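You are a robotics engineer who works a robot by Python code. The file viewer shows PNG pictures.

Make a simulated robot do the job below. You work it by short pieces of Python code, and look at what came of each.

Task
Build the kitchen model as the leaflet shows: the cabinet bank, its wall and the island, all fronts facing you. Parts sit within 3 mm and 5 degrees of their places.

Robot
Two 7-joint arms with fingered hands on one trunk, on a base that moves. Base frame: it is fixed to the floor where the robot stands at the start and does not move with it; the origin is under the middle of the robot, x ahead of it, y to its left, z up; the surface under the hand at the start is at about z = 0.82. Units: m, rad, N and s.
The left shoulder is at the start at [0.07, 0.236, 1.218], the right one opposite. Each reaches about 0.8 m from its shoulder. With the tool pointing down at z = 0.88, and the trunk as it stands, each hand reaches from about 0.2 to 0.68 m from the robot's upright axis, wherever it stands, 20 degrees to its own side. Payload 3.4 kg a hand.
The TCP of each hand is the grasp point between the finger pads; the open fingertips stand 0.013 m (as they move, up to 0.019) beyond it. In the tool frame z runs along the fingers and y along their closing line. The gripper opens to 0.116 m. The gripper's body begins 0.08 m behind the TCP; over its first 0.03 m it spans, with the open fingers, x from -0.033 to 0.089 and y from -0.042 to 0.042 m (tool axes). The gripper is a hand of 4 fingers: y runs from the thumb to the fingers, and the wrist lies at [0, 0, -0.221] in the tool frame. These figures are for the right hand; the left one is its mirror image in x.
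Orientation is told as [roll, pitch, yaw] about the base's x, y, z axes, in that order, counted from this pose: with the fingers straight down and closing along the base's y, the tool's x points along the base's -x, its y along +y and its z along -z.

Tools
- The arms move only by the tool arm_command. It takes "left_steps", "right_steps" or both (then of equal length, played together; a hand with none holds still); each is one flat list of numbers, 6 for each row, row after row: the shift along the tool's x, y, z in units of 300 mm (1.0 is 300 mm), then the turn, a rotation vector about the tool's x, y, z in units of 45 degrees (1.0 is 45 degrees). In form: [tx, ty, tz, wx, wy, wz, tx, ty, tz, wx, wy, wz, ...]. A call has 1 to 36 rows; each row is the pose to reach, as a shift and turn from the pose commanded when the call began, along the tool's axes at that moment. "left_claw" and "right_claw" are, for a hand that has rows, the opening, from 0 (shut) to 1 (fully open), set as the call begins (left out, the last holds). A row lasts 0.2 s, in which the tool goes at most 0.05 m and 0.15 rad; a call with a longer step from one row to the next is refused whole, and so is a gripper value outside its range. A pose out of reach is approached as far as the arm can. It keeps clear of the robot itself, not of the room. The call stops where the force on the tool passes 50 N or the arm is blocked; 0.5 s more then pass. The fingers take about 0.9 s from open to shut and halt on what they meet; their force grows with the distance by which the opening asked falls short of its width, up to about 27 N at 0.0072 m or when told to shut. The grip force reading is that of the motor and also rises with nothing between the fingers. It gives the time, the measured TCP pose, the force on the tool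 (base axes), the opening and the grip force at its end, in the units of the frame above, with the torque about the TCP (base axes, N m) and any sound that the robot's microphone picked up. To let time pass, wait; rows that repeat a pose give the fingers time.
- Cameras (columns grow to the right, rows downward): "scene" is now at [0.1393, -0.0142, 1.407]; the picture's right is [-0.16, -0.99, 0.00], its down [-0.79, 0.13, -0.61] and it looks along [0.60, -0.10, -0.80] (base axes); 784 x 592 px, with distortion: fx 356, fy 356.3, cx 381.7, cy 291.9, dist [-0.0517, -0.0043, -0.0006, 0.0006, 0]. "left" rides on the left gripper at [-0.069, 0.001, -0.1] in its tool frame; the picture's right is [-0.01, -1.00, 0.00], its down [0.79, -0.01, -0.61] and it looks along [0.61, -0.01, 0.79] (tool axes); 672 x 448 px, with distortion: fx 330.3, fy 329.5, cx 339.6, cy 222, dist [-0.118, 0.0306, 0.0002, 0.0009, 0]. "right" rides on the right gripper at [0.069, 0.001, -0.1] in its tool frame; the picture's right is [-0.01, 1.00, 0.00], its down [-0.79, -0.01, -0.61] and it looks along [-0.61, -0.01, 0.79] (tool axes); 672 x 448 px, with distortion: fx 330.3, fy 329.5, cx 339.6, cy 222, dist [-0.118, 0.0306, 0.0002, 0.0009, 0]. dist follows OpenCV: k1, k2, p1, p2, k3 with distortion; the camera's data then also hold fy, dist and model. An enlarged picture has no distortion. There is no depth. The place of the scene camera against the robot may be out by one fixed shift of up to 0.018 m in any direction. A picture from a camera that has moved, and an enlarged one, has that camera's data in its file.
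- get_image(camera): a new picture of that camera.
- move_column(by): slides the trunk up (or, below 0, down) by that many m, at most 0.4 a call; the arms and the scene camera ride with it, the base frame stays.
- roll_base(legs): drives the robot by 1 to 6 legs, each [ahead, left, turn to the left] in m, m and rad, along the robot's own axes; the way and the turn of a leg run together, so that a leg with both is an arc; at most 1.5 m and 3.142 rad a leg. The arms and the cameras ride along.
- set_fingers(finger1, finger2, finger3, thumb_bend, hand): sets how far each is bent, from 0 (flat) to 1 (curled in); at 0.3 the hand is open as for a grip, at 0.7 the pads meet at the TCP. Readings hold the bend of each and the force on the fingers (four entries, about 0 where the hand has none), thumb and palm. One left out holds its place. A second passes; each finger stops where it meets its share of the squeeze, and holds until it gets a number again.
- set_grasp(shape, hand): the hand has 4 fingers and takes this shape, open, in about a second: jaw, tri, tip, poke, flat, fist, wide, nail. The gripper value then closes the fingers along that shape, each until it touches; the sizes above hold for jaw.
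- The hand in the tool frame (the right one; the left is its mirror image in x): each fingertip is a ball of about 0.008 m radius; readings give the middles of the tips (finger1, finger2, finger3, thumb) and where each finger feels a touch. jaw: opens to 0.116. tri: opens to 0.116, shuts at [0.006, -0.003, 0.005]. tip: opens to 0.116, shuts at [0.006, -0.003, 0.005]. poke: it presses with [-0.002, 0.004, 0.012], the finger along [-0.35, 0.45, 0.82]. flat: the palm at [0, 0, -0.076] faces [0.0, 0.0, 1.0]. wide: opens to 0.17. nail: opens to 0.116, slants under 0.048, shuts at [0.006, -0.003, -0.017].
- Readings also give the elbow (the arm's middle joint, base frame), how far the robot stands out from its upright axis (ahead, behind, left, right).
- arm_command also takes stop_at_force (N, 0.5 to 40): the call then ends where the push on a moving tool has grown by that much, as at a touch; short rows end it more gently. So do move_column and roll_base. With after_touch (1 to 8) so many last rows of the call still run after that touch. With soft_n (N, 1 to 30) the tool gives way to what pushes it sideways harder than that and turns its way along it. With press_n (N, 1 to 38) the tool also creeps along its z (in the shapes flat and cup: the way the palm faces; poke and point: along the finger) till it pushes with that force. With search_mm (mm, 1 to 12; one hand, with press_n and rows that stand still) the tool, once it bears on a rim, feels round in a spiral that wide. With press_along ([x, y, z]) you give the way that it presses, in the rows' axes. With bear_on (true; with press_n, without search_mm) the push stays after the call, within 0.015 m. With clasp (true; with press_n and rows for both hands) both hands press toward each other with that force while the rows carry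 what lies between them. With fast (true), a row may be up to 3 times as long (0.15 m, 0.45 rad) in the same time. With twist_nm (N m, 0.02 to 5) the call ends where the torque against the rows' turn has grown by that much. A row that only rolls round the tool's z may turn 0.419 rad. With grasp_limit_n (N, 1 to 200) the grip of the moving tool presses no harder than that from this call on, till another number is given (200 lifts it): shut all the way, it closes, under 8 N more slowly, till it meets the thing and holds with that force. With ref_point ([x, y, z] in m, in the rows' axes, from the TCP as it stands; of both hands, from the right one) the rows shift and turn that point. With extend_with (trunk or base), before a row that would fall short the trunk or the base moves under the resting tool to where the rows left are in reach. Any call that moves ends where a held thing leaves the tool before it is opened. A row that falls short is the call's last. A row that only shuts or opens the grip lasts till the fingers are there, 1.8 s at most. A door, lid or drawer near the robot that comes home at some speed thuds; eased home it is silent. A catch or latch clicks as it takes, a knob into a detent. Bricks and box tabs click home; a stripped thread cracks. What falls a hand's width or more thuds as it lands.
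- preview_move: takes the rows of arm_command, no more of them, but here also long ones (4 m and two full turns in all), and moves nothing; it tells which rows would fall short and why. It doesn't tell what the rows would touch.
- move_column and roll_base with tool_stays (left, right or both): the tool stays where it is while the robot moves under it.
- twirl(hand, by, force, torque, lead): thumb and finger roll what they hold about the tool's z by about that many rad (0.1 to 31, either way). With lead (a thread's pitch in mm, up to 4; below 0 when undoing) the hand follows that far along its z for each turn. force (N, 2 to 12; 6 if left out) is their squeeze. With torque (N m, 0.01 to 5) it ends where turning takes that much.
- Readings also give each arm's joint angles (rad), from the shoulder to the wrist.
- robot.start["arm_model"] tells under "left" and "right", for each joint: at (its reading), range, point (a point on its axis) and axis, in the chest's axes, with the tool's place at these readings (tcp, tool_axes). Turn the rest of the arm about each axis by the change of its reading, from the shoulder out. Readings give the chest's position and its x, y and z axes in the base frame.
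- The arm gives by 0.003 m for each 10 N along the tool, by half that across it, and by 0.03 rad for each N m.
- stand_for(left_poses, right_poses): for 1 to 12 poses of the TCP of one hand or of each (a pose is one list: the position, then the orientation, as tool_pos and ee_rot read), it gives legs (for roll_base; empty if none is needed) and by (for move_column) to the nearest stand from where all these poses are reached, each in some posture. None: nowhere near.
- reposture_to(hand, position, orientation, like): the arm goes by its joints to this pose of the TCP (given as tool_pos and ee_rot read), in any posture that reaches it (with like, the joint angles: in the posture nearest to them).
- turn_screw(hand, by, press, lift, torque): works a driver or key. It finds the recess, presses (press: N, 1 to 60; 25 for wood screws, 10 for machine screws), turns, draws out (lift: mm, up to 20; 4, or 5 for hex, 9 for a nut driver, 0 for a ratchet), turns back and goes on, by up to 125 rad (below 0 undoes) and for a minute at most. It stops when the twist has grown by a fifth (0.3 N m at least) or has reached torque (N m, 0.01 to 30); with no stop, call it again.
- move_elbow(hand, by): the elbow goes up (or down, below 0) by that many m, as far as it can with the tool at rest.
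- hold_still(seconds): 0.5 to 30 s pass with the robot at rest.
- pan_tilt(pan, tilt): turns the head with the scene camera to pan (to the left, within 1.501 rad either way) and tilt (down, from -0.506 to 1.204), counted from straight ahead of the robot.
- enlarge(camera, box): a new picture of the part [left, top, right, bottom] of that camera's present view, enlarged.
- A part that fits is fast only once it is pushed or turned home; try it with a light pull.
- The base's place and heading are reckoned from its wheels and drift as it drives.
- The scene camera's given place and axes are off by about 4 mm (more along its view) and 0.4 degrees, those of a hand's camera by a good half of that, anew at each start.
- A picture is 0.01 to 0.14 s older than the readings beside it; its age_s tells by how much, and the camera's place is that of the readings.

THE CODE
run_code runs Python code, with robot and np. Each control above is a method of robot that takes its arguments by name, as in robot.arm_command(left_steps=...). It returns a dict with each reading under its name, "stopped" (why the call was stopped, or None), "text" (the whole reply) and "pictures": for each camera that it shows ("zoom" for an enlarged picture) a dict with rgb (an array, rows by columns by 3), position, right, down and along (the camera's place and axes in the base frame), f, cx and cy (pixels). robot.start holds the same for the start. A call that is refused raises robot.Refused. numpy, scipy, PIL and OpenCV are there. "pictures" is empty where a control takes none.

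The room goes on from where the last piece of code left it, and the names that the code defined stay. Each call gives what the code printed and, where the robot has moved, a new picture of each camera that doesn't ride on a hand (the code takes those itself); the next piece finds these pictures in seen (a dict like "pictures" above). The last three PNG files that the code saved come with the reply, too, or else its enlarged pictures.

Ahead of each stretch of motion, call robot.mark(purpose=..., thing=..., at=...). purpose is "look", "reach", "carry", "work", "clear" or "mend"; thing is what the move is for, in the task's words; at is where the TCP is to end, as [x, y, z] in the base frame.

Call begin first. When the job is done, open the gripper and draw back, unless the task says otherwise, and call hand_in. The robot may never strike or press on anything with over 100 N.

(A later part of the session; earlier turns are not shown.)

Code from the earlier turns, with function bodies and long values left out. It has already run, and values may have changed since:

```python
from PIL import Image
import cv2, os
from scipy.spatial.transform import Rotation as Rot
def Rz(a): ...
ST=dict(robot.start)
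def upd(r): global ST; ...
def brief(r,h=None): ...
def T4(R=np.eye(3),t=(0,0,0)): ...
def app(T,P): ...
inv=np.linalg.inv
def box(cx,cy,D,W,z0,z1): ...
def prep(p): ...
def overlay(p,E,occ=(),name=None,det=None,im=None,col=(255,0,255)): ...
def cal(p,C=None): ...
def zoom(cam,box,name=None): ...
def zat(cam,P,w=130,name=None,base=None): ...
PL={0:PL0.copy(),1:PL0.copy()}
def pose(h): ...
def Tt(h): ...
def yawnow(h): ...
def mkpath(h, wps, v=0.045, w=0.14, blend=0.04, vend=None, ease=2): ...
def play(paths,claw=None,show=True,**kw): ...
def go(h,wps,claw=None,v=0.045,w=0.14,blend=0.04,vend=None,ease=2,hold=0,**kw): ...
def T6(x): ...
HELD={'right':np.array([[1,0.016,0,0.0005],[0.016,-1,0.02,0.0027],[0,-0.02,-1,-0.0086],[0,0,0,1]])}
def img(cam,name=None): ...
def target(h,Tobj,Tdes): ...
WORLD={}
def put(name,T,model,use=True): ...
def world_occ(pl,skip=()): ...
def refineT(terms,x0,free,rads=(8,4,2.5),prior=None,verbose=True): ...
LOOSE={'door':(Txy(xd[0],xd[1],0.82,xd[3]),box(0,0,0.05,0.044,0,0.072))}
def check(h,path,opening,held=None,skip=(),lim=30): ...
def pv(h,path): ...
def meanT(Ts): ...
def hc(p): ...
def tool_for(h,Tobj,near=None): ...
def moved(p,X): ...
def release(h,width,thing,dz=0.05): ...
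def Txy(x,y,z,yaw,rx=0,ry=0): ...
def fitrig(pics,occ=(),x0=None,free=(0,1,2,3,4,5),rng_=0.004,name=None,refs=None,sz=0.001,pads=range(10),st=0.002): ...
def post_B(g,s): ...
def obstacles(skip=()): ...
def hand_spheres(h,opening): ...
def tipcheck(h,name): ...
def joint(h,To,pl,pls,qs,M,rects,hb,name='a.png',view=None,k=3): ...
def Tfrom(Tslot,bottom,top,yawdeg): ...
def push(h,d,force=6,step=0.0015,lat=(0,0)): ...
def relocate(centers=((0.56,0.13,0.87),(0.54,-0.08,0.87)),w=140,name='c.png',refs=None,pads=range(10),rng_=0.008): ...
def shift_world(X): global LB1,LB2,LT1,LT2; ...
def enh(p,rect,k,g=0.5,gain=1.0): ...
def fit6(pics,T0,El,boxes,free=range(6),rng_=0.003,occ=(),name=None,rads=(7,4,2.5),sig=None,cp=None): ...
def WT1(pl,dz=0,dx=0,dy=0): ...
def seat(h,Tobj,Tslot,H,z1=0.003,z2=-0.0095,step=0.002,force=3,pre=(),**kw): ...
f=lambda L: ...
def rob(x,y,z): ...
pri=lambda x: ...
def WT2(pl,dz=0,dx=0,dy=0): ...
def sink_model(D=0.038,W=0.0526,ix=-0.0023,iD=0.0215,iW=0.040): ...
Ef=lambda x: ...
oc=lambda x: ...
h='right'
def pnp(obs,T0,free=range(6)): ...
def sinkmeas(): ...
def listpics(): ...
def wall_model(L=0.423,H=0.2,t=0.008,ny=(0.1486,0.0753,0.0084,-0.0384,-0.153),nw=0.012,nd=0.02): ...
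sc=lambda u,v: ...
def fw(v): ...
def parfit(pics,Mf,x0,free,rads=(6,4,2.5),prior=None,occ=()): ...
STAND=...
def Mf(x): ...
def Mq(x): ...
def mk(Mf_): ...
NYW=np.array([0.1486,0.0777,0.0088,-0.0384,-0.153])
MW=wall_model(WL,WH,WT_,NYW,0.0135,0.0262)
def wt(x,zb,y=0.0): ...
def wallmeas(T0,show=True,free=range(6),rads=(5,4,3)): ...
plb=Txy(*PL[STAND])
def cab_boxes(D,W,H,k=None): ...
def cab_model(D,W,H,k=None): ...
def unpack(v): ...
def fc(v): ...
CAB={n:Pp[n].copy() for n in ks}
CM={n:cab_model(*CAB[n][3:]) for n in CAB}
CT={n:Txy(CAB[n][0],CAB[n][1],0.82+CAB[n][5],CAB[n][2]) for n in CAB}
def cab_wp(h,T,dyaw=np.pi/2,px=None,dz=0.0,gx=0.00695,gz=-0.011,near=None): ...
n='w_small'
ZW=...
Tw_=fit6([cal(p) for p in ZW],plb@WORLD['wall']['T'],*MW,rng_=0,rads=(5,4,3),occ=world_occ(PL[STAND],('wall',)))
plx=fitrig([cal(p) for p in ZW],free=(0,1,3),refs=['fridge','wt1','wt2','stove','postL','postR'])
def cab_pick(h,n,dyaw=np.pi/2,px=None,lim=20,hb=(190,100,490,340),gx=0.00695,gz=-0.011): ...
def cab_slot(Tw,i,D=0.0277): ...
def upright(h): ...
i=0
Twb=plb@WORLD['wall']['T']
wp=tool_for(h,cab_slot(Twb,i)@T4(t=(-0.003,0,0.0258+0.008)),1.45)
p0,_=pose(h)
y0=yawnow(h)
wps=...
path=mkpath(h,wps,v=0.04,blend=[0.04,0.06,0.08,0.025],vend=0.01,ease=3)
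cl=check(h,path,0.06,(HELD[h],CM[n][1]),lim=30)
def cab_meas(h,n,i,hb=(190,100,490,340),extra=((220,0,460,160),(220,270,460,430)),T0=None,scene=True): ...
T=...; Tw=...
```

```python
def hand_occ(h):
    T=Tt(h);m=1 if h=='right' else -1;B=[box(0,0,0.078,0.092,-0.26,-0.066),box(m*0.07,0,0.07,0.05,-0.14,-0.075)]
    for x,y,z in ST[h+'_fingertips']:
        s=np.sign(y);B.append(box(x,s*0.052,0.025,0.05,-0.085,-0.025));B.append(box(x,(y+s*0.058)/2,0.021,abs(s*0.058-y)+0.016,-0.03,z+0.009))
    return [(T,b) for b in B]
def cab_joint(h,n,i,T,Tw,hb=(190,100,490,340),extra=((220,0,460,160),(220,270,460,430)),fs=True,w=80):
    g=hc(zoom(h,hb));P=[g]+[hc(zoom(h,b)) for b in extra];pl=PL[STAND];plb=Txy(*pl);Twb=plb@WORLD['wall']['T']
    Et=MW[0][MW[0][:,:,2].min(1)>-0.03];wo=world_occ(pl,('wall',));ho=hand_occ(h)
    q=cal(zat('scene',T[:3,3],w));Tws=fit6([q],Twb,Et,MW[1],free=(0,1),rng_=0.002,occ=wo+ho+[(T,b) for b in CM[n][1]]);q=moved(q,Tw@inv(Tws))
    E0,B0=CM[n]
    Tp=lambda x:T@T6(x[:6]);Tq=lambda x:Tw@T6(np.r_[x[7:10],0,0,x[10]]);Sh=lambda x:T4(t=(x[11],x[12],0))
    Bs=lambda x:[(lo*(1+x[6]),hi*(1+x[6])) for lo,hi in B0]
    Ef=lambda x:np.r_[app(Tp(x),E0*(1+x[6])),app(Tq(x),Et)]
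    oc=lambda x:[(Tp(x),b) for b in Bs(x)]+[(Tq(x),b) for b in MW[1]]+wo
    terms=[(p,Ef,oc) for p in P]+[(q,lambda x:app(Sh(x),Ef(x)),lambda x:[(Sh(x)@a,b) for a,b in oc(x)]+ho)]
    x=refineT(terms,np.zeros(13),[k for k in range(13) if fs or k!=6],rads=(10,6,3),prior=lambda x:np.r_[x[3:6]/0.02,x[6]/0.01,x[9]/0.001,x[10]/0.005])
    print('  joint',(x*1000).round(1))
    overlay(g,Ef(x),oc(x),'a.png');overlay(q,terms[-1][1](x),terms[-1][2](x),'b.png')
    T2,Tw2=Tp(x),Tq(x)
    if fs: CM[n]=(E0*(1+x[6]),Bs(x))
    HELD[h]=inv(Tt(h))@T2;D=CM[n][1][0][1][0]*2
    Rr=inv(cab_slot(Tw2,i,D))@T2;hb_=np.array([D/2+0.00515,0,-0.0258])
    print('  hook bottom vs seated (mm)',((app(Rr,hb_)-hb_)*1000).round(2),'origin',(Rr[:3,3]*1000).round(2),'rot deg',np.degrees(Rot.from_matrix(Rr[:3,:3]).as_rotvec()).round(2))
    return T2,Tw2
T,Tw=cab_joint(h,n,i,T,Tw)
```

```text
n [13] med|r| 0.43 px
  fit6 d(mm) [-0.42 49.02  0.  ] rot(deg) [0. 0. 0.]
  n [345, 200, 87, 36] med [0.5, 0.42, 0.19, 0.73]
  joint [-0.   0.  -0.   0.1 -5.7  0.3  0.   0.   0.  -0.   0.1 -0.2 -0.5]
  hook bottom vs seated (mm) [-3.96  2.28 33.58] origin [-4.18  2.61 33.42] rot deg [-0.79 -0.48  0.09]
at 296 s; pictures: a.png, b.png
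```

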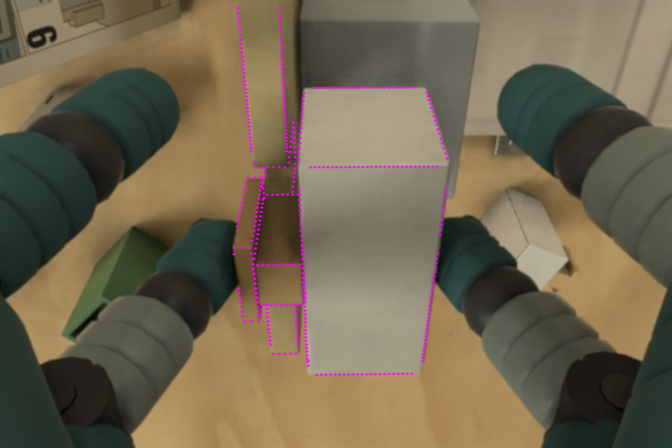

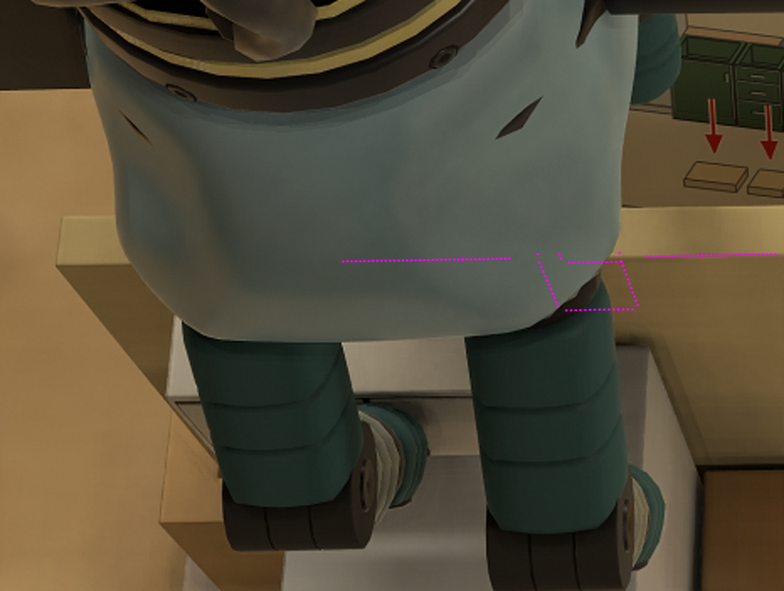

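```python
def cmask(q,d=7):
    q=dict(prep(q));a=cv2.GaussianBlur(q['rgb'].astype(np.float32),(0,0),1.5)
    m=(a[...,1]>a[...,0]+1)|(a.max(2)<50);m=cv2.morphologyEx(m.astype(np.uint8),cv2.MORPH_OPEN,np.ones((7,7),np.uint8))
    q['teal']=cv2.dilate(m,np.ones((2*d+1,2*d+1),np.uint8))>0;return q
def cab_joint(h,n,i,T,Tw,hb=(190,100,490,340),extra=((220,0,460,160),(220,270,460,430)),fs=True,w=80):
    g=hc(zoom(h,hb));P=[g]+[hc(zoom(h,b)) for b in extra];pl=PL[STAND];plb=Txy(*pl);Twb=plb@WORLD['wall']['T']
    Et=MW[0][MW[0][:,:,2].min(1)>-0.03];wo=world_occ(pl,('wall',));ho=[(Tt(h),box(0,0,0.05,0.05,-0.26,-0.08))]
    Sx=img('scene');q=cmask(cal(zat('scene',T[:3,3],w,None,Sx)));qq=[q]+[cmask(cal(zat('scene',app(Twb,np.array([0,y,0])),130,None,Sx))) for y in(-0.13,0.13)]
    Tws=fit6(qq,Twb,Et,MW[1],free=(0,1),rng_=0.002,occ=wo+ho+[(T,b) for b in CM[n][1]],sig=(0.002,0.002,1,1,1,1));qq=[moved(a,Tw@inv(Tws)) for a in qq]
    E0,B0=CM[n]
    Tp=lambda x:T@T6(x[:6]);Tq=lambda x:Tw@T6(np.r_[x[7:10],0,0,x[10]]);Sh=lambda x:T4(t=(x[11],x[12],0))
    Bs=lambda x:[(lo*(1+x[6]),hi*(1+x[6])) for lo,hi in B0]
    Ef=lambda x:np.r_[app(Tp(x),E0*(1+x[6])),app(Tq(x),Et)]
    oc=lambda x:[(Tp(x),b) for b in Bs(x)]+[(Tq(x),b) for b in MW[1]]+wo
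    Es=lambda x:app(Sh(x),Ef(x));os_=lambda x:[(Sh(x)@a,b) for a,b in oc(x)]+ho
    terms=[(p,Ef,oc) for p in P]+[(a,Es,os_) for a in qq]
    x=refineT(terms,np.zeros(13),[k for k in range(13) if fs or k!=6],rads=(11,6,3),prior=lambda x:np.r_[x[3:6]/0.02,x[6]/0.01,x[9]/0.001,x[10]/0.005])
    print('  joint',(x*1000).round(1))
    overlay(g,Ef(x),oc(x),'a.png');overlay(qq[0],Es(x),os_(x),'b.png')
    T2,Tw2=Tp(x),Tq(x)
    if fs: CM[n]=(E0*(1+x[6]),Bs(x))
    HELD[h]=inv(Tt(h))@T2;D=CM[n][1][0][1][0]*2
    Rr=inv(cab_slot(Tw2,i,D))@T2;hb_=np.array([D/2+0.00515,0,-0.0258])
    print('  hook bottom vs seated (mm)',((app(Rr,hb_)-hb_)*1000).round(2),'origin',(Rr[:3,3]*1000).round(2),'rot deg',np.degrees(Rot.from_matrix(Rr[:3,:3]).as_rotvec()).round(2))
    return T2,Tw2
T,Tw=cab_joint(h,n,i,T,Tw)
```

```text
n [85, 260, 156] med|r| 0.73 px
  fit6 d(mm) [-0.74  0.9   0.  ] rot(deg) [0. 0. 0.]
  n [345, 199, 86, 123, 260, 176] med [0.49, 0.55, 0.22, 0.26, 0.27, 0.12]
  joint [-0.1  0.9 -1.  -0.1 -0.5  0.8 10.6 -0.2  0.1 -0.2 -1.8  0.2 -0.3]
  hook bottom vs seated (mm) [-3.97  3.13 32.84] origin [-4.19  3.41 32.67] rot deg [-0.79 -0.5   0.24]
at 296 s; pictures: a.png, b.png
```

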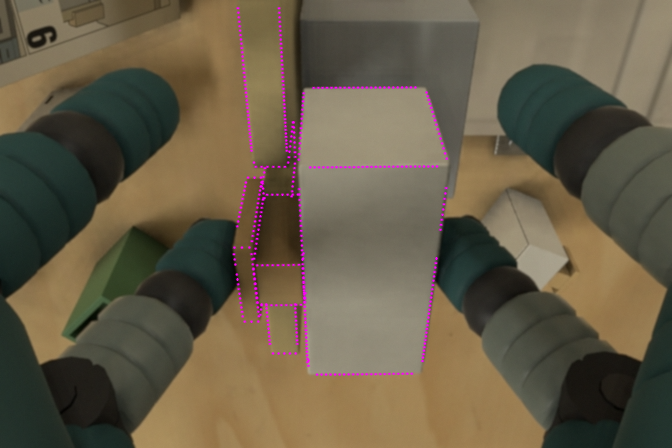

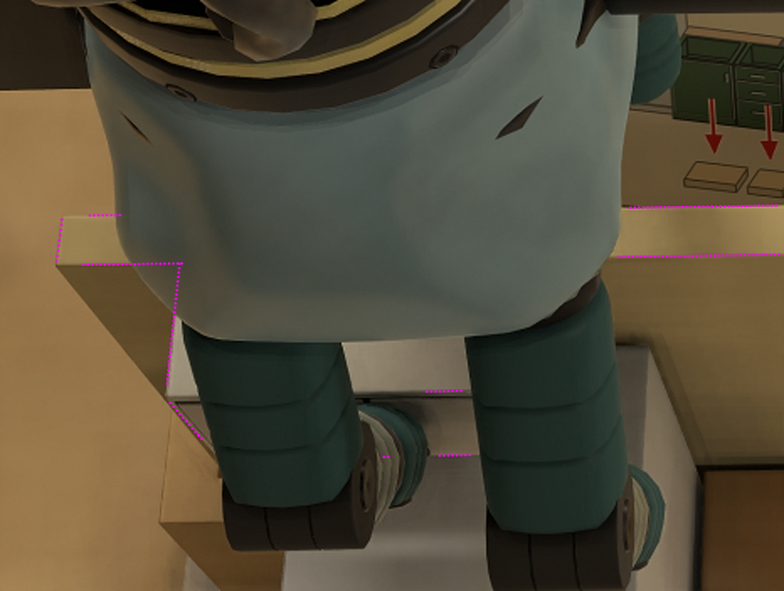

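```python
def cab_go(h,n,i,T,Tw,zs,force=2.5,off=(0,0)):
    D=CM[n][1][0][1][0]*2;P=[]
    for z in zs:
        X=target(h,T,cab_slot(Tw,i,D)@T4(t=(off[0],off[1],z)));P.append((X[:3,3],X[:3,:3]))
    z0=pose(h)[0][2];r=play({h:P},stop_at_force=force);print('sank %.1f of %.1f'%((z0-r[h+'_tool_pos'][2])*1000,(z0-P[-1][0][2])*1000),r[h+'_finger forces']);return r
r=cab_go(h,n,i,T,Tw,[0.030,0.029,0.027,0.025,0.023,0.0205,0.018])
T,Tw=cab_meas(h,n,i)
```

```text
right pos [0.5802 0.1515 1.0416] rot [ 0.4 -0.7 83.3] F [1.0, 0.4, -0.4] open 0.0601 gf 3.7 elb [0.5547, -0.1598, 1.2752] q [1.072, 0.134, -1.587, 1.752, -2.068, 1.564, 1.696]
t 297.8 stopped None base [0.257, 0.0994, -0.038] chest [0.2576, 0.1014, 1.4064] {'right_touch': [None, [-0.0193, 0.0199, 0.0078], [-0.0185, -0.022, 0.0084], None], "right joints allow a turn about the tool's z of": [1.745, -4.712]}
sank 14.6 of 15.0 [0.1, 3.8, 3.7, 0.0, 0.0, 0.0]
  n [233] med|r| 0.47 px
  fit6 d(mm) [-0. -0.  0.] rot(deg) [0. 0. 0.]
  n [117, 146, 47] med|r| 0.48 px
  fit6 d(mm) [-0.08 -0.69 -0.28] rot(deg) [ 0.    0.   -0.23]
  hook bottom vs seated (mm) [-0.27 -0.25 17.7 ] origin [-0.26 -0.37 17.71] rot deg [0.12 0.02 0.2 ]
numpy/_core/fromnumeric.py:3860: RuntimeWarning: Mean of empty slice.
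  return _methods._mean(a, axis=axis, dtype=dtype,
numpy/_core/_methods.py:144: RuntimeWarning: invalid value encountered in scalar divide
  ret = ret.dtype.type(ret / rcount)
  n [0] med|r| nan px
  fit6 d(mm) [   -0.51 -1228.32     0.  ] rot(deg) [0. 0. 0.]
at 298 s; pictures: scene, a.png, b.png
```

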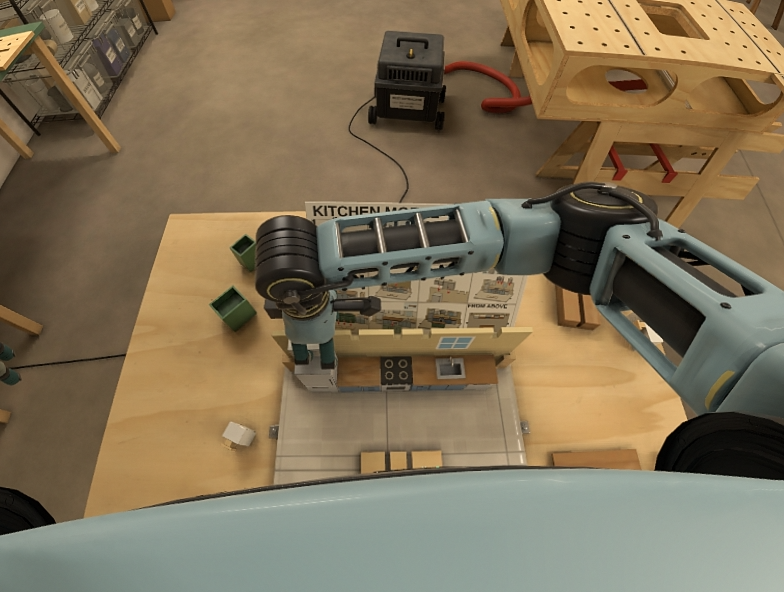

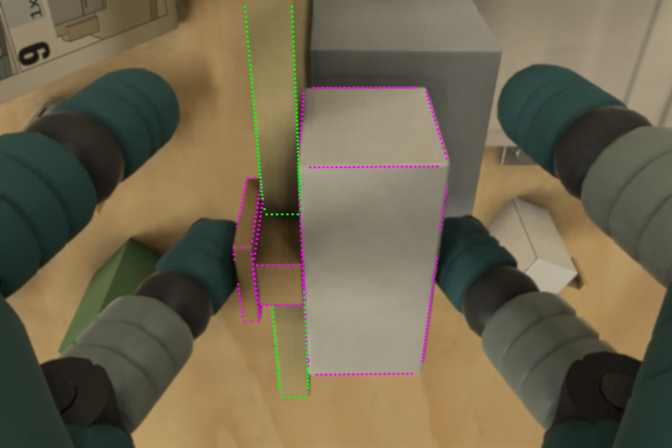

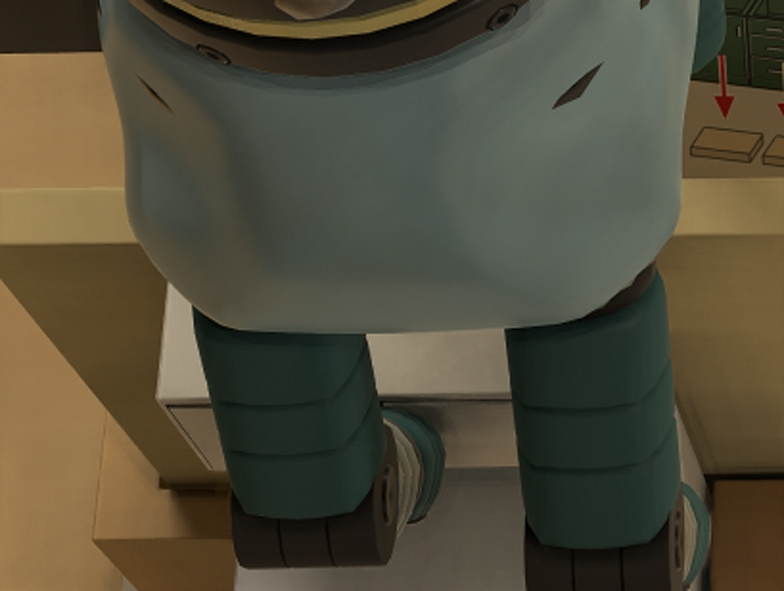

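```python
r=cab_go(h,n,i,T,Tw,[0.014,0.010,0.006,0.003,0.001,-0.001])
T,Tw=cab_meas(h,n,i,scene=False)
```

```text
right pos [0.5816 0.1519 1.0229] rot [ 0.3 -0.7 82.8] F [-0.6, 0.0, 0.3] open 0.0601 gf 3.8 elb [0.5526, -0.1553, 1.2688] q [1.049, 0.127, -1.611, 1.714, -2.094, 1.531, 1.689]
t 299.8 stopped stopped in row 6 (right hand): the force on the tool changed by as much as was asked; the commanded pose now lies on the row's line, as far along as the tool got base [0.257, 0.0994, -0.038] chest [0.2576, 0.1013, 1.4064] {'right_touch': [None, [-0.019, 0.0202, 0.0078], [-0.0195, -0.0216, 0.0075], None], "right joints allow a turn about the tool's z of": [1.745, -4.712], 'stopped in row 6 (right hand)': "the force on the tool changed by as much as was asked; the commanded pose now lies on the row's line, as far along as the tool got"}
sank 18.7 of 18.7 [0.1, 4.5, 4.3, 0.1, 0.0, 0.0]
  n [177] med|r| 0.38 px
  fit6 d(mm) [-0.41 -0.01  0.36] rot(deg) [-0.71 -0.66 -0.45]
  n [152, 143, 67] med|r| 0.36 px
  fit6 d(mm) [ 0.98 -1.18  0.55] rot(deg) [ 0.    0.   -0.08]
  hook bottom vs seated (mm) [ 0.39  0.21 -1.22] origin [ 0.08  0.74 -1.46] rot deg [-0.59 -0.7  -0.8 ]
at 300 s; pictures: scene, a.png
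```

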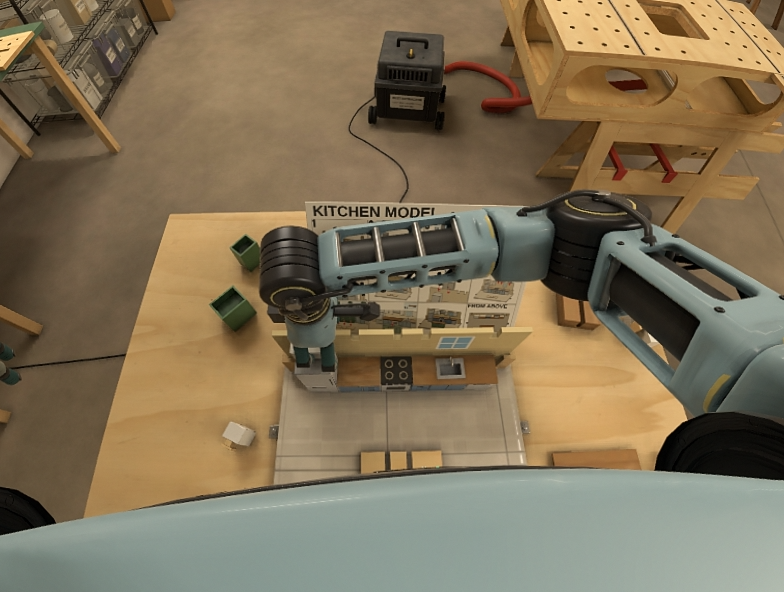

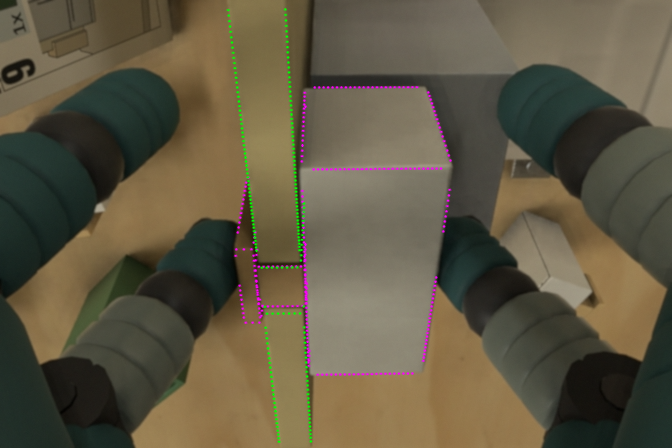

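```python
r=release(h,0.06,"small wall cabinet")
T,Tw=cab_meas(h,n,i,scene=False,T0=T);put(n,WORLD['wall']['T']@inv(Tw)@T,CM[n],use=False)
HK=dict(nw=0.0119,nl=0.0104,nt=0.0002,nb=0.026,pw=0.0219,pt=0.0036,ptz=0.0,pb=0.026)
for k in('w_big','w_narrow','w_single'): CM[k]=cab_model(0.028,CAB[k][4]+0.0006,CAB[k][5]+0.0003)
n='w_big';wp=cab_wp(h,CT[n],dz=0.035,near=2.5);print(wp)
p0,_=pose(h);y0=yawnow(h)
wps=[(p0+[0,0,0.045],y0),(np.array([0.57,-0.12,1.07]),np.radians(105)),(np.array([0.565,-0.40,1.05]),np.radians(150)),(wp[0]+[0,0.005,0.05],wp[1]),wp]
path=mkpath(h,wps,blend=[0.02,0.08,0.08,0.04],vend=0.015)
cl=check(h,path,0.06,lim=30);ok=pv(h,path+[(wp[0]-[0,0,0.035],path[-1][1])])
```

```text
n [215] med|r| 0.43 px
  fit6 d(mm) [-0.35 -0.45 -0.75] rot(deg) [ 0.83 -0.85  0.23]
  n [154, 143, 66] med|r| 0.42 px
  fit6 d(mm) [ 0.76 -1.2   0.09] rot(deg) [ 0.   0.  -0.2]
  hook bottom vs seated (mm) [ 0.36  0.22 -1.23] origin [-0.34  0.26 -1.76] rot deg [ 0.23 -1.56 -0.45]
(array([ 0.5875, -0.5169,  0.9106]), np.float64(3.008043918156676))
  clearances {'hand-fridge': (27.3, 0), 'hand-wall': (23.0, 0), 'hand-wall1': (16.0, 0), 'hand-wall2': (14.4, 0), 'hand-w_small': (7.9, 0), 'hand-w_small1': (13.8, 0), 'hand-w_small2': (10.2, 0), 'hand-wall6': (26.2, 8), 'hand-w_big': (21.4, 21)}
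  23 rows: every row is in reach
at 301 s; pictures: scene, a.png
```

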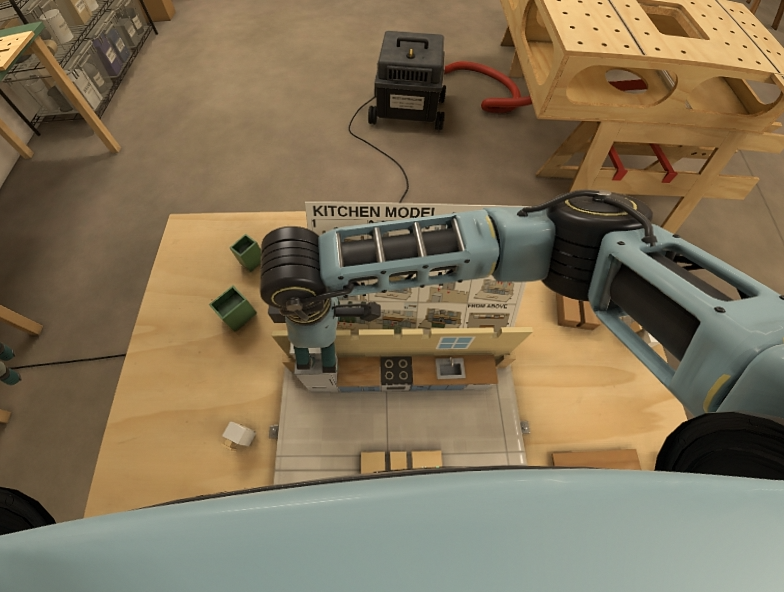

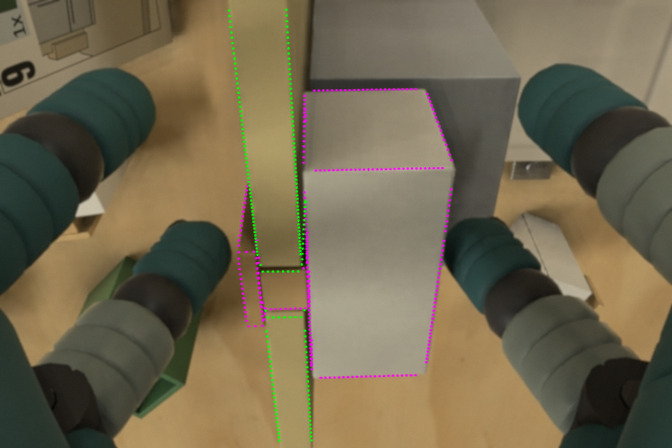

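```python
print(ST['right_fingertips'],ST['right_finger forces'],ST['right_opening'],ST['right_bend'])
G=img(h,'a.png');rr=robot.get_image(camera=h);print(rr['text'][:900])
```

```text
[[0.0189, 0.0424, 0.0051], [-0.0186, 0.0361, 0.0069], [-0.0183, -0.0357, 0.0064], [0.019, -0.0422, 0.0046]] [0.0, 0.0, 0.1, 0.1, 0.1, 0.0] 0.0652 [0.46, 0.51, 0.5, 0.46]
taken
at 301 s; pictures: a.png
```

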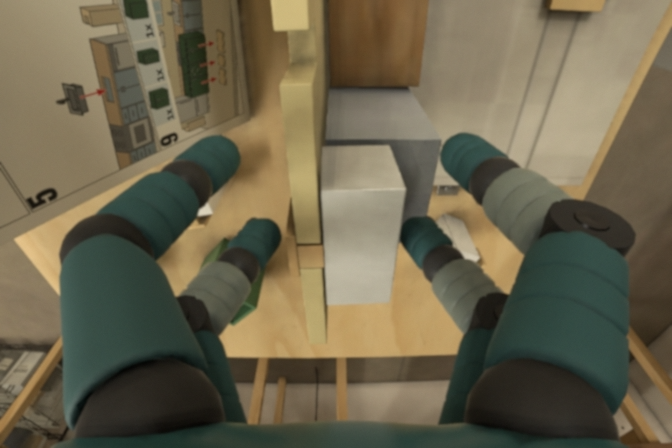

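```python
robot.mark(purpose="reach",thing="big wall cabinet",at=[float(v) for v in wp[0]-[0,0,0.035]])
r=play({h:path})
G=img(h);g=hc(zat(h,CT[n][:3,3]-[0,0,0.015],290,None,G))
CT[n]=fit6([g],CT[n],*CM[n],free=(0,1,2,5),rng_=0.006,name='a.png');print(CT[n][:3,3],r['right_fingertips'])
Sx=img('scene');q=zat('scene',app(plb,np.array([0.02,0.12,0.15])),100,'b.png',Sx)
```

```text
right pos [ 0.5859 -0.5177  0.9129] rot [  0.    0.2 172.4] F [1.1, -0.4, -0.1] open 0.0606 gf 0.1 elb [0.3884, -0.3922, 1.3327] q [0.878, 1.257, -1.684, 0.969, -1.253, 0.819, -1.878]
t 306.4 stopped None base [0.257, 0.0994, -0.038] chest [0.2583, 0.099, 1.409] {"right joints allow a turn about the tool's z of": [4.887, -1.047]}
  n [273] med|r| 0.46 px
  fit6 d(mm) [1.39 1.05 0.44] rot(deg) [0.  0.  0.5]
[ 0.5669 -0.5197  0.8821] [[0.0197, 0.0376, 0.0054], [-0.0189, 0.0391, 0.0049], [-0.0189, -0.038, 0.004], [0.0197, -0.038, 0.0054]]
at 306 s; pictures: scene, a.png, b.png
```

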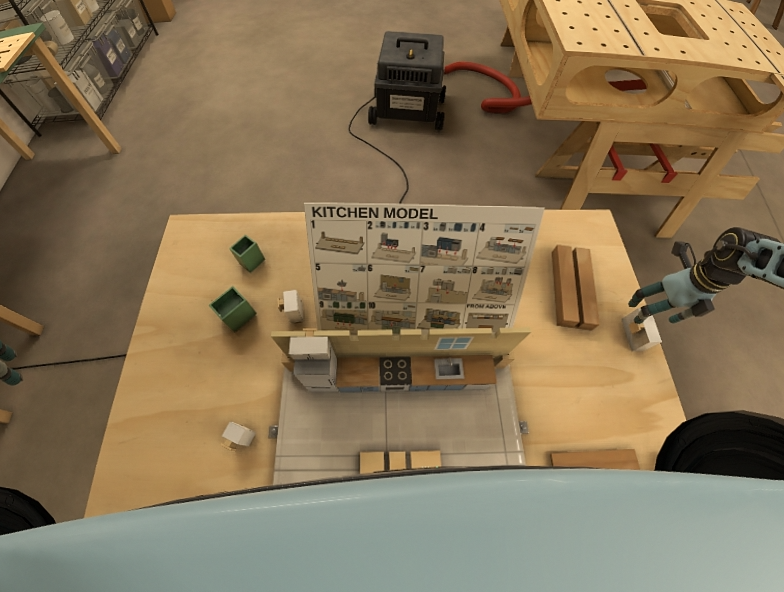

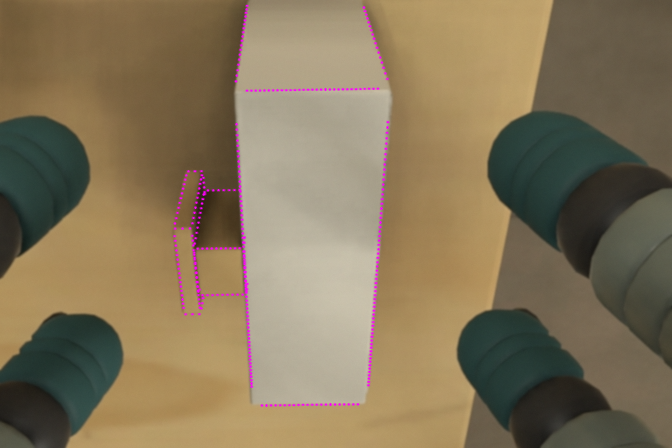

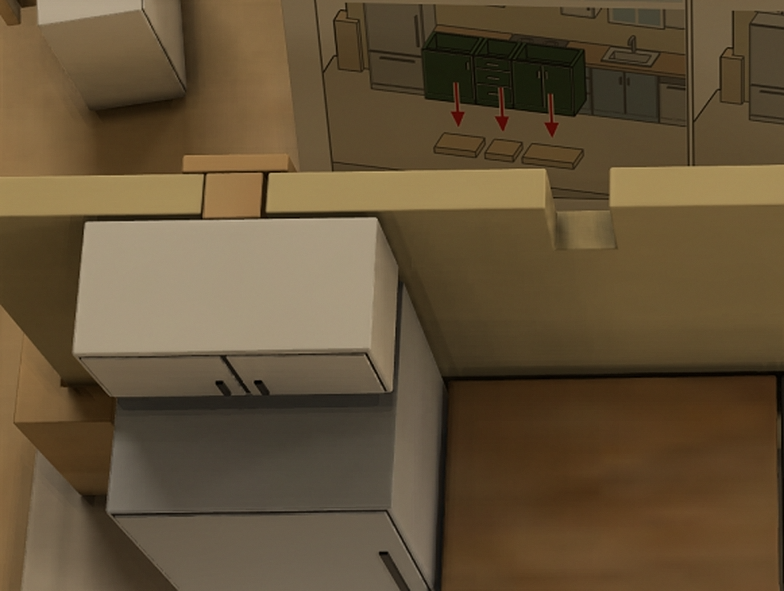

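```python
Tw_=fit6([cal(zat('scene',app(plb,np.array([0.02,y,0.15])),150,None,Sx)) for y in(0.12,-0.1)],plb@WORLD['wall']['T'],*MW,rng_=0,rads=(5,4,3),occ=world_occ(PL[STAND],('wall',)))
cab_pick(h,n,lim=27,hb=(160,60,520,390),gz=-0.0095)
```

```text
n [286, 330] med|r| 0.21 px
  fit6 d(mm) [-0.72  0.58 -0.32] rot(deg) [ 0.07  0.01 -0.07]
right pos [ 0.5877 -0.5146  0.8777] rot [ -0.2   0.  172.9] F [-0.5, -0.1, 0.0] open 0.0606 gf 0.1 elb [0.4063, -0.3768, 1.3086] q [0.792, 1.122, -1.658, 0.78, -1.164, 0.789, -1.984]
t 308.3 stopped None base [0.257, 0.0994, -0.038] chest [0.2585, 0.0991, 1.409] {"right joints allow a turn about the tool's z of": [5.061, -1.047]}
  n [198] med|r| 0.28 px
  fit6 d(mm) [ 0.73 -0.48 -0.5 ] rot(deg) [ 0.    0.   -0.07]
  grasp point in tool [-0.0195  0.      0.0056]
right pos [ 0.588  -0.5143  0.8786] rot [ -0.1   0.  172.9] F [0.1, -0.9, 2.7] open 0.0613 gf 5.5 elb [0.4067, -0.3792, 1.3073] q [0.794, 1.124, -1.66, 0.782, -1.168, 0.791, -1.981]
t 309.5 stopped None base [0.257, 0.0994, -0.038] chest [0.257, 0.0999, 1.4084] {'left_mean force': [-0.01, 0.13, -0.12], 'right_mean force': [0.09, -0.31, 1.12], 'right_touch': [None, [-0.0191, 0.0205, 0.0081], [-0.019, -0.0211, 0.0077], None]}
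[0.0, 6.2, 5.6, 0.0, 0.1, 0.0] [[0.0197, 0.0376, 0.0054], [-0.0187, 0.0263, 0.0088], [-0.0193, -0.0271, 0.0084], [0.0197, -0.038, 0.0054]]
  n [183] med|r| 0.28 px
  fit6 d(mm) [0.61 0.04 0.3 ] rot(deg) [-0.17  0.39  0.05]
[[ 0.0005 -1.     -0.0029 -0.0198]
 [-1.     -0.0005 -0.0078  0.0067]
 [ 0.0078  0.0029 -1.     -0.0033]
 [ 0.      0.      0.      1.    ]]
at 310 s; pictures: scene, a.png, b.png
```

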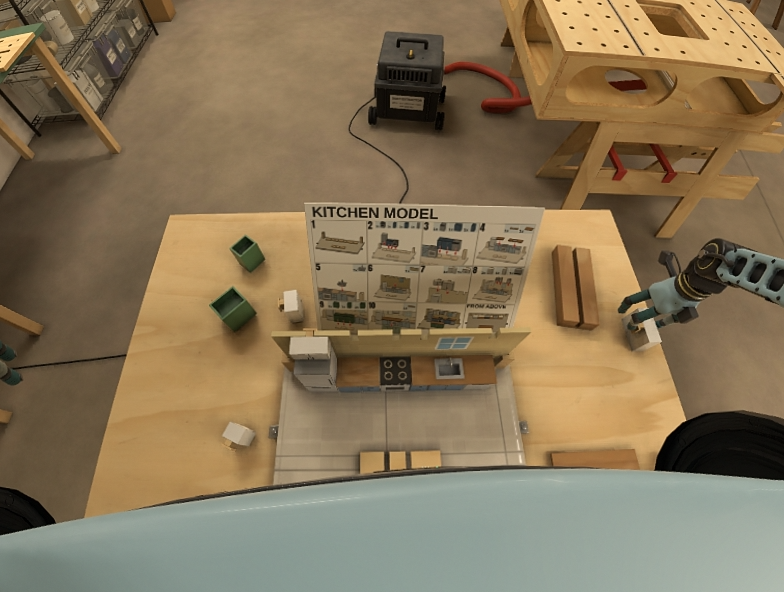

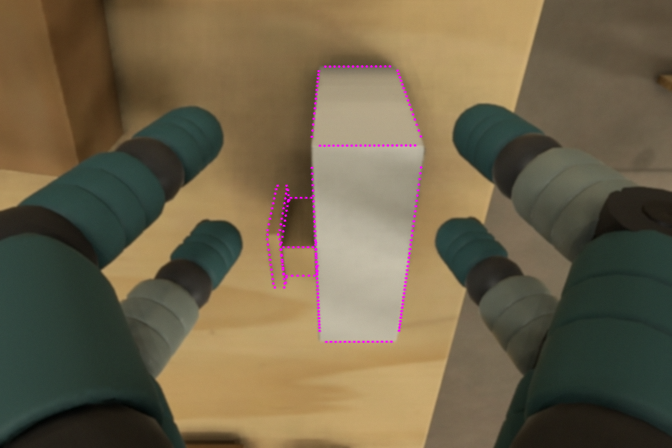

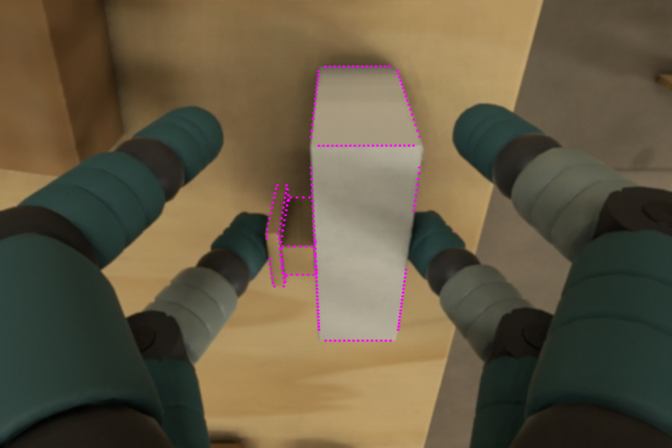

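```python
HELD[h]=upright(h)
i=1;Twb=plb@WORLD['wall']['T']
wp=tool_for(h,cab_slot(Twb,i,0.028)@T4(t=(-0.006,-0.006,0.026+0.008)),1.45);print(wp)
p0,_=pose(h);y0=yawnow(h)
wps=[(p0+[-0.003,0.003,0.07],y0),(np.array([0.55,-0.36,1.09]),np.radians(140)),(np.array([0.55,-0.14,1.115]),np.radians(100)),(wp[0]+[-0.006,-0.012,0.05],wp[1],wp[2]),wp]
path=mkpath(h,wps,v=0.04,blend=[0.04,0.08,0.08,0.03],vend=0.01,ease=3)
cl=check(h,path,0.06,(HELD[h],CM[n][1]),lim=30)
if pv(h,path) and min(v[0] for k,v in cl.items() if 'table' not in k)>4:
    robot.mark(purpose="carry",thing="big wall cabinet",at=[float(v) for v in wp[0]-[0,0,0.034]])
    r=play({h:path});print(r[h+'_finger forces']);hb=(160,60,520,390);T,Tw=cab_meas(h,n,i,hb=hb,scene=False);T,Tw=cab_joint(h,n,i,T,Tw,hb=hb,w=100)
```

```text
(array([0.565, 0.076, 1.059]), np.float64(1.4485555765550557), array([ 0.0015, -0.002 , -0.    ]))
  clearances {'held-table': (6.2, 0), 'held-wall6': (19.6, 11), 'held-wall5': (24.1, 17), 'held-wall4': (20.8, 19), 'held-wall3': (6.8, 23), 'held-wall2': (6.8, 23), 'held-w_small': (7.8, 23), 'held-wall': (6.8, 23), 'held-fridge': (13.3, 23), 'hand-wall3': (21.6, 23), 'hand-wall2': (24.5, 23)}
  24 rows: every row is in reach
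right pos [0.5649 0.0778 1.0564] rot [ 0.1 -0.1 83. ] F [0.4, -0.4, -0.7] open 0.0613 gf 5.8 elb [0.5501, -0.2277, 1.2968] q [1.136, 0.398, -1.627, 2.037, -2.028, 1.553, 1.735]
t 315.5 stopped None base [0.257, 0.0994, -0.038] chest [0.2576, 0.1007, 1.4081] {'right_touch': [None, [-0.0178, 0.0201, 0.0079], [-0.0198, -0.0214, 0.0082], None], "right joints allow a turn about the tool's z of": [1.571, -4.887]}
[0.0, 5.6, 5.6, 0.0, 0.1, 0.0]
  n [173] med|r| 0.32 px
  fit6 d(mm) [ 1.42 -0.07 -1.11] rot(deg) [-0.92  0.94 -0.37]
  n [119, 162, 94] med|r| 0.49 px
  fit6 d(mm) [-0.24 -1.45 -0.38] rot(deg) [ 0.    0.   -0.27]
  hook bottom vs seated (mm) [-5.72 -3.38 30.35] origin [-5.19 -2.92 30.73] rot deg [-0.96  1.16 -0.08]
  n [124, 255, 128] med|r| 0.92 px
  fit6 d(mm) [-0.9   0.81  0.  ] rot(deg) [0. 0. 0.]
  n [302, 252, 165, 243, 261, 212] med [0.51, 0.48, 0.44, 0.39, 0.24, 0.27]
  joint [-0.2 -0.   0.1 -0.5 -7.9 -3.5 -2.8 -0.1  0.2 -0.1 -1.9  0.1 -0.5]
  hook bottom vs seated (mm) [-5.64 -3.68 30.79] origin [-5.32 -3.17 31.01] rot deg [-0.99  0.7  -0.17]
at 315 s; pictures: scene, a.png, b.png
```

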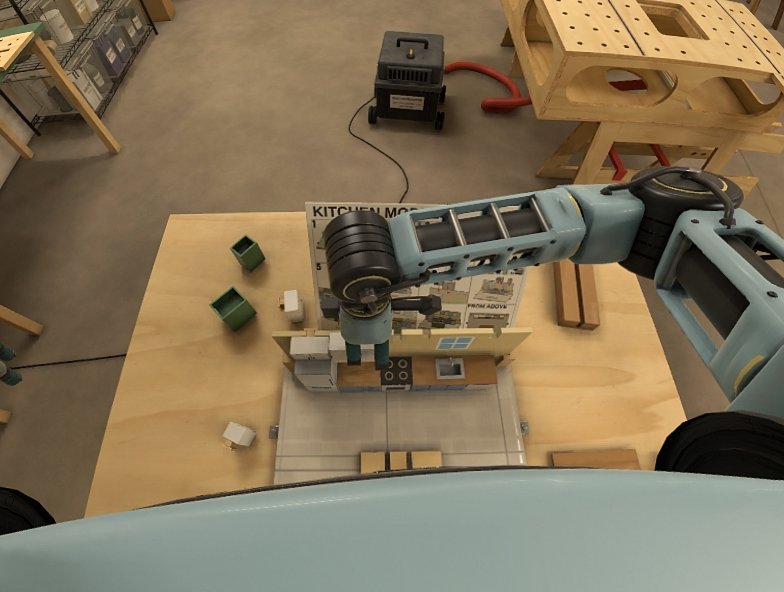

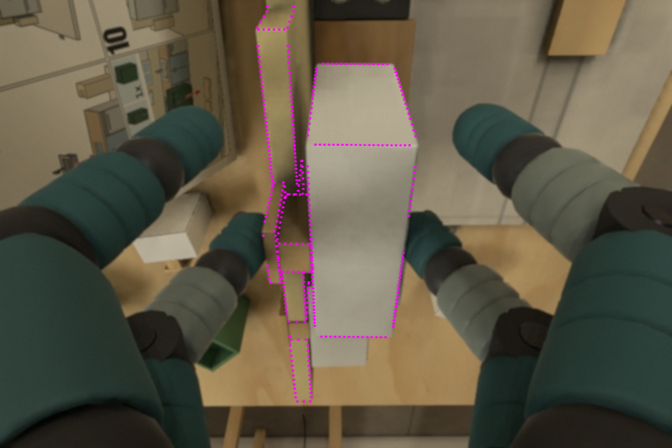

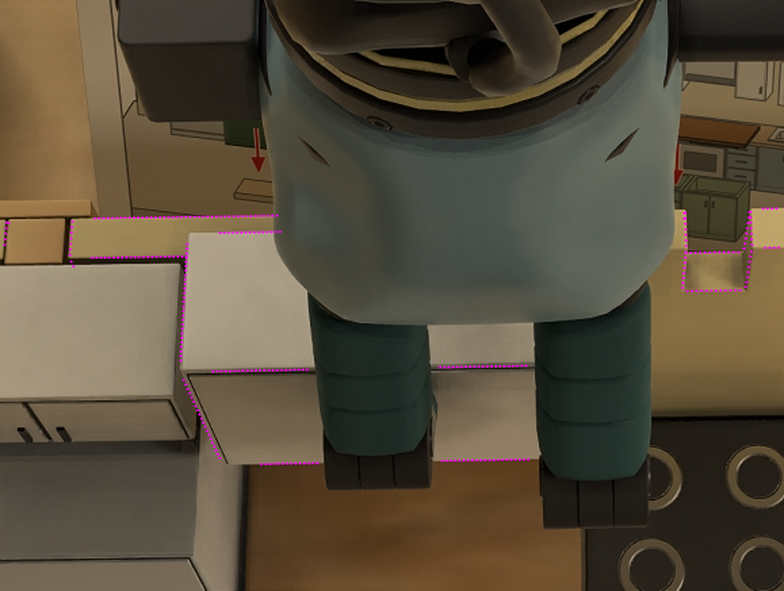

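```python
r=cab_go(h,n,i,T,Tw,[0.0305,0.0295,0.027,0.025,0.023,0.0205,0.018],off=(-0.0002,-0.0002))
T,Tw=cab_meas(h,n,i,hb=hb,scene=False)
```

```text
right pos [0.5708 0.0794 1.0505] rot [-1.  -1.1 83.2] F [-0.1, 0.7, -0.5] open 0.0613 gf 5.6 elb [0.5517, -0.2288, 1.2909] q [1.129, 0.401, -1.634, 2.026, -2.059, 1.525, 1.724]
t 317.4 stopped stopped in row 7 (right hand): the force on the tool changed by as much as was asked; the commanded pose now lies on the row's line, as far along as the tool got base [0.257, 0.0994, -0.038] chest [0.2578, 0.1005, 1.4081] {'right_touch': [None, [-0.02, 0.0198, 0.0084], [-0.0192, -0.0218, 0.0084], None], "right joints allow a turn about the tool's z of": [1.745, -4.887], 'stopped in row 7 (right hand)': "the force on the tool changed by as much as was asked; the commanded pose now lies on the row's line, as far along as the tool got"}
sank 5.9 of 13.3 [0.0, 5.8, 5.7, 0.1, 0.1, 0.0]
  n [179] med|r| 0.31 px
  fit6 d(mm) [0.1  0.42 0.31] rot(deg) [-0.05  0.45  0.21]
  n [97, 153, 75] med|r| 0.47 px
  fit6 d(mm) [ 0.21 -1.25  0.27] rot(deg) [ 0.    0.   -0.18]
  hook bottom vs seated (mm) [-0.08 -0.44 24.84] origin [-0.05 -0.44 24.87] rot deg [-0.    0.07  0.01]
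at 317 s; pictures: scene, a.png
```

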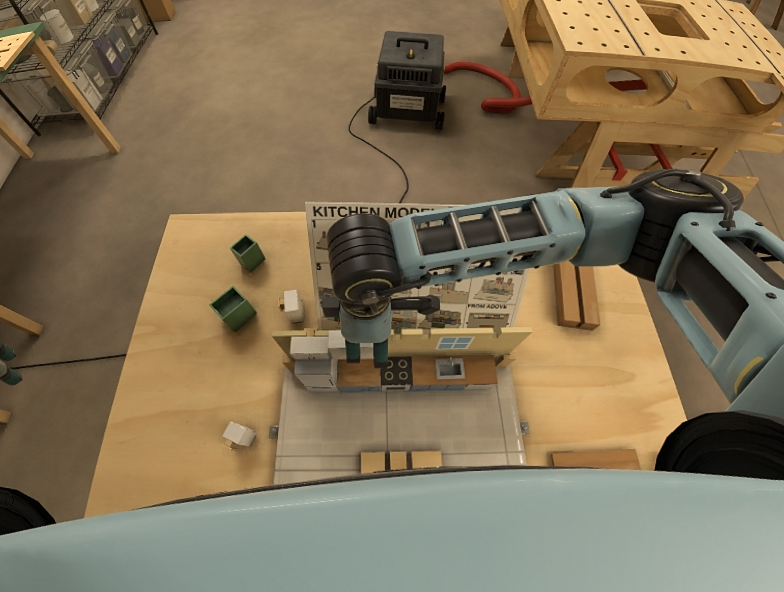

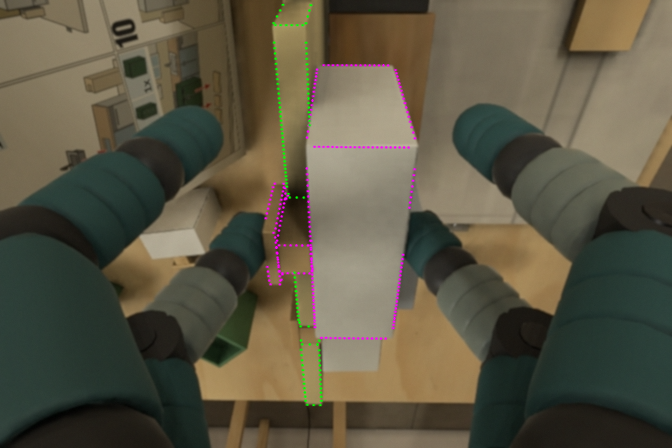

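```python
T,Tw=cab_joint(h,n,i,T,Tw,hb=hb,w=80,fs=False)
g=hc(zoom(h,(270,175,360,265)))
im=np.clip(g['rgb'].astype(float)*1.7,0,255).astype(np.uint8);Image.fromarray(im).save('c.png')
overlay(g,np.r_[app(T,CM[n][0]),app(Tw,MW[0])],[(T,b) for b in CM[n][1]]+[(Tw,b) for b in MW[1]],'a.png',im=im.copy())
```

```text
n [65, 254, 108] med|r| 0.80 px
  fit6 d(mm) [-0.44  0.6   0.  ] rot(deg) [0. 0. 0.]
  n [280, 244, 149, 232, 255, 212] med [0.4, 0.36, 0.38, 0.44, 0.24, 0.39]
  joint [-0.2 -0.5 -0.1 13.9 -8.7 -2.6  0.  -0.1  0.  -0.1 -1.9  0.2 -0.5]
  hook bottom vs seated (mm) [ 0.02 -0.67 24.99] origin [-0.18 -1.02 24.85] rot deg [ 0.79 -0.43 -0.03]
at 317 s; pictures: b.png, c.png, a.png
```

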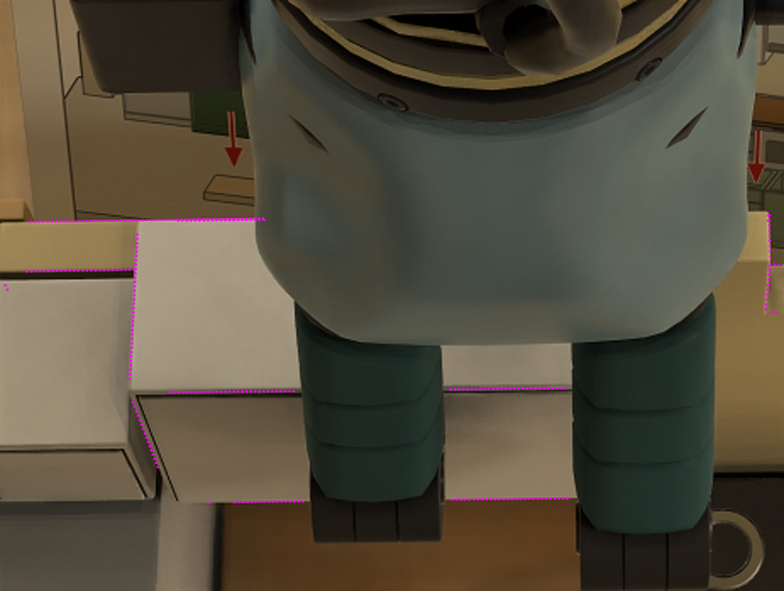

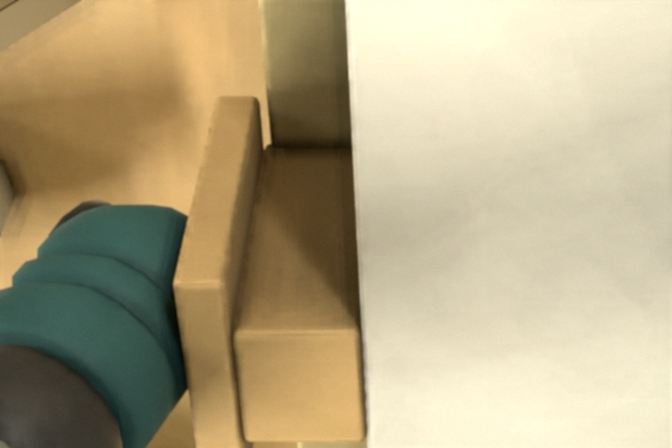

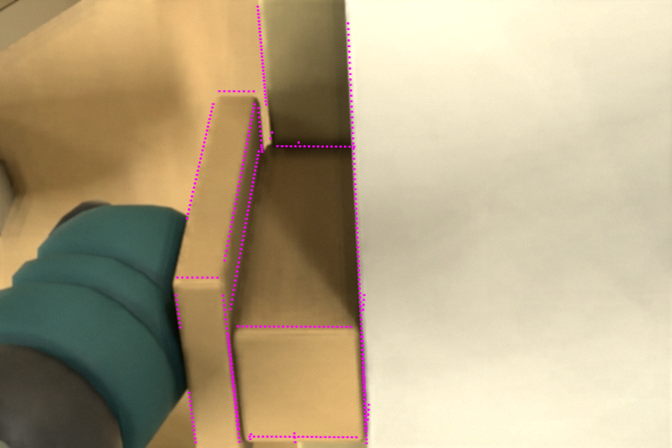

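```python
p,R=pose(h);d1=Rz(PL[STAND][3])@np.array([0,0.0012,0])
r=play({h:[(p+d1+[0,0,z],R) for z in (0.0008,0.0005,-0.0015,-0.0035,-0.0055,-0.008)]},stop_at_force=2.5);print((p[2]-r[h+'_tool_pos'][2])*1000)
T,Tw=cab_meas(h,n,i,hb=hb,scene=False)
g=hc(zoom(h,(270,175,360,265)))
im=np.clip(g['rgb'].astype(float)*1.7,0,255).astype(np.uint8);Image.fromarray(im).save('c.png')
```

```text
right pos [0.5705 0.0799 1.0425] rot [-0.8 -1.1 83.1] F [-0.7, 0.6, -0.7] open 0.0613 gf 6.1 elb [0.5465, -0.225, 1.2897] q [1.117, 0.396, -1.648, 2.007, -2.077, 1.511, 1.719]
t 318.9 stopped None base [0.257, 0.0994, -0.038] chest [0.2575, 0.1006, 1.4081] {'right_touch': [None, [-0.0185, 0.0201, 0.0079], [-0.019, -0.0215, 0.008], None], "right joints allow a turn about the tool's z of": [1.745, -4.887]}
8.000000000000007
  n [177] med|r| 0.30 px
  fit6 d(mm) [0.11 0.12 0.06] rot(deg) [-1.41  0.29  0.15]
  n [104, 160, 79] med|r| 0.47 px
  fit6 d(mm) [-0.27 -1.63 -0.13] rot(deg) [ 0.    0.   -0.26]
  hook bottom vs seated (mm) [-0.1  -0.28 17.26] origin [-0.09 -0.01 17.27] rot deg [-0.62  0.03  0.03]
at 319 s; pictures: scene, a.png, c.png
```

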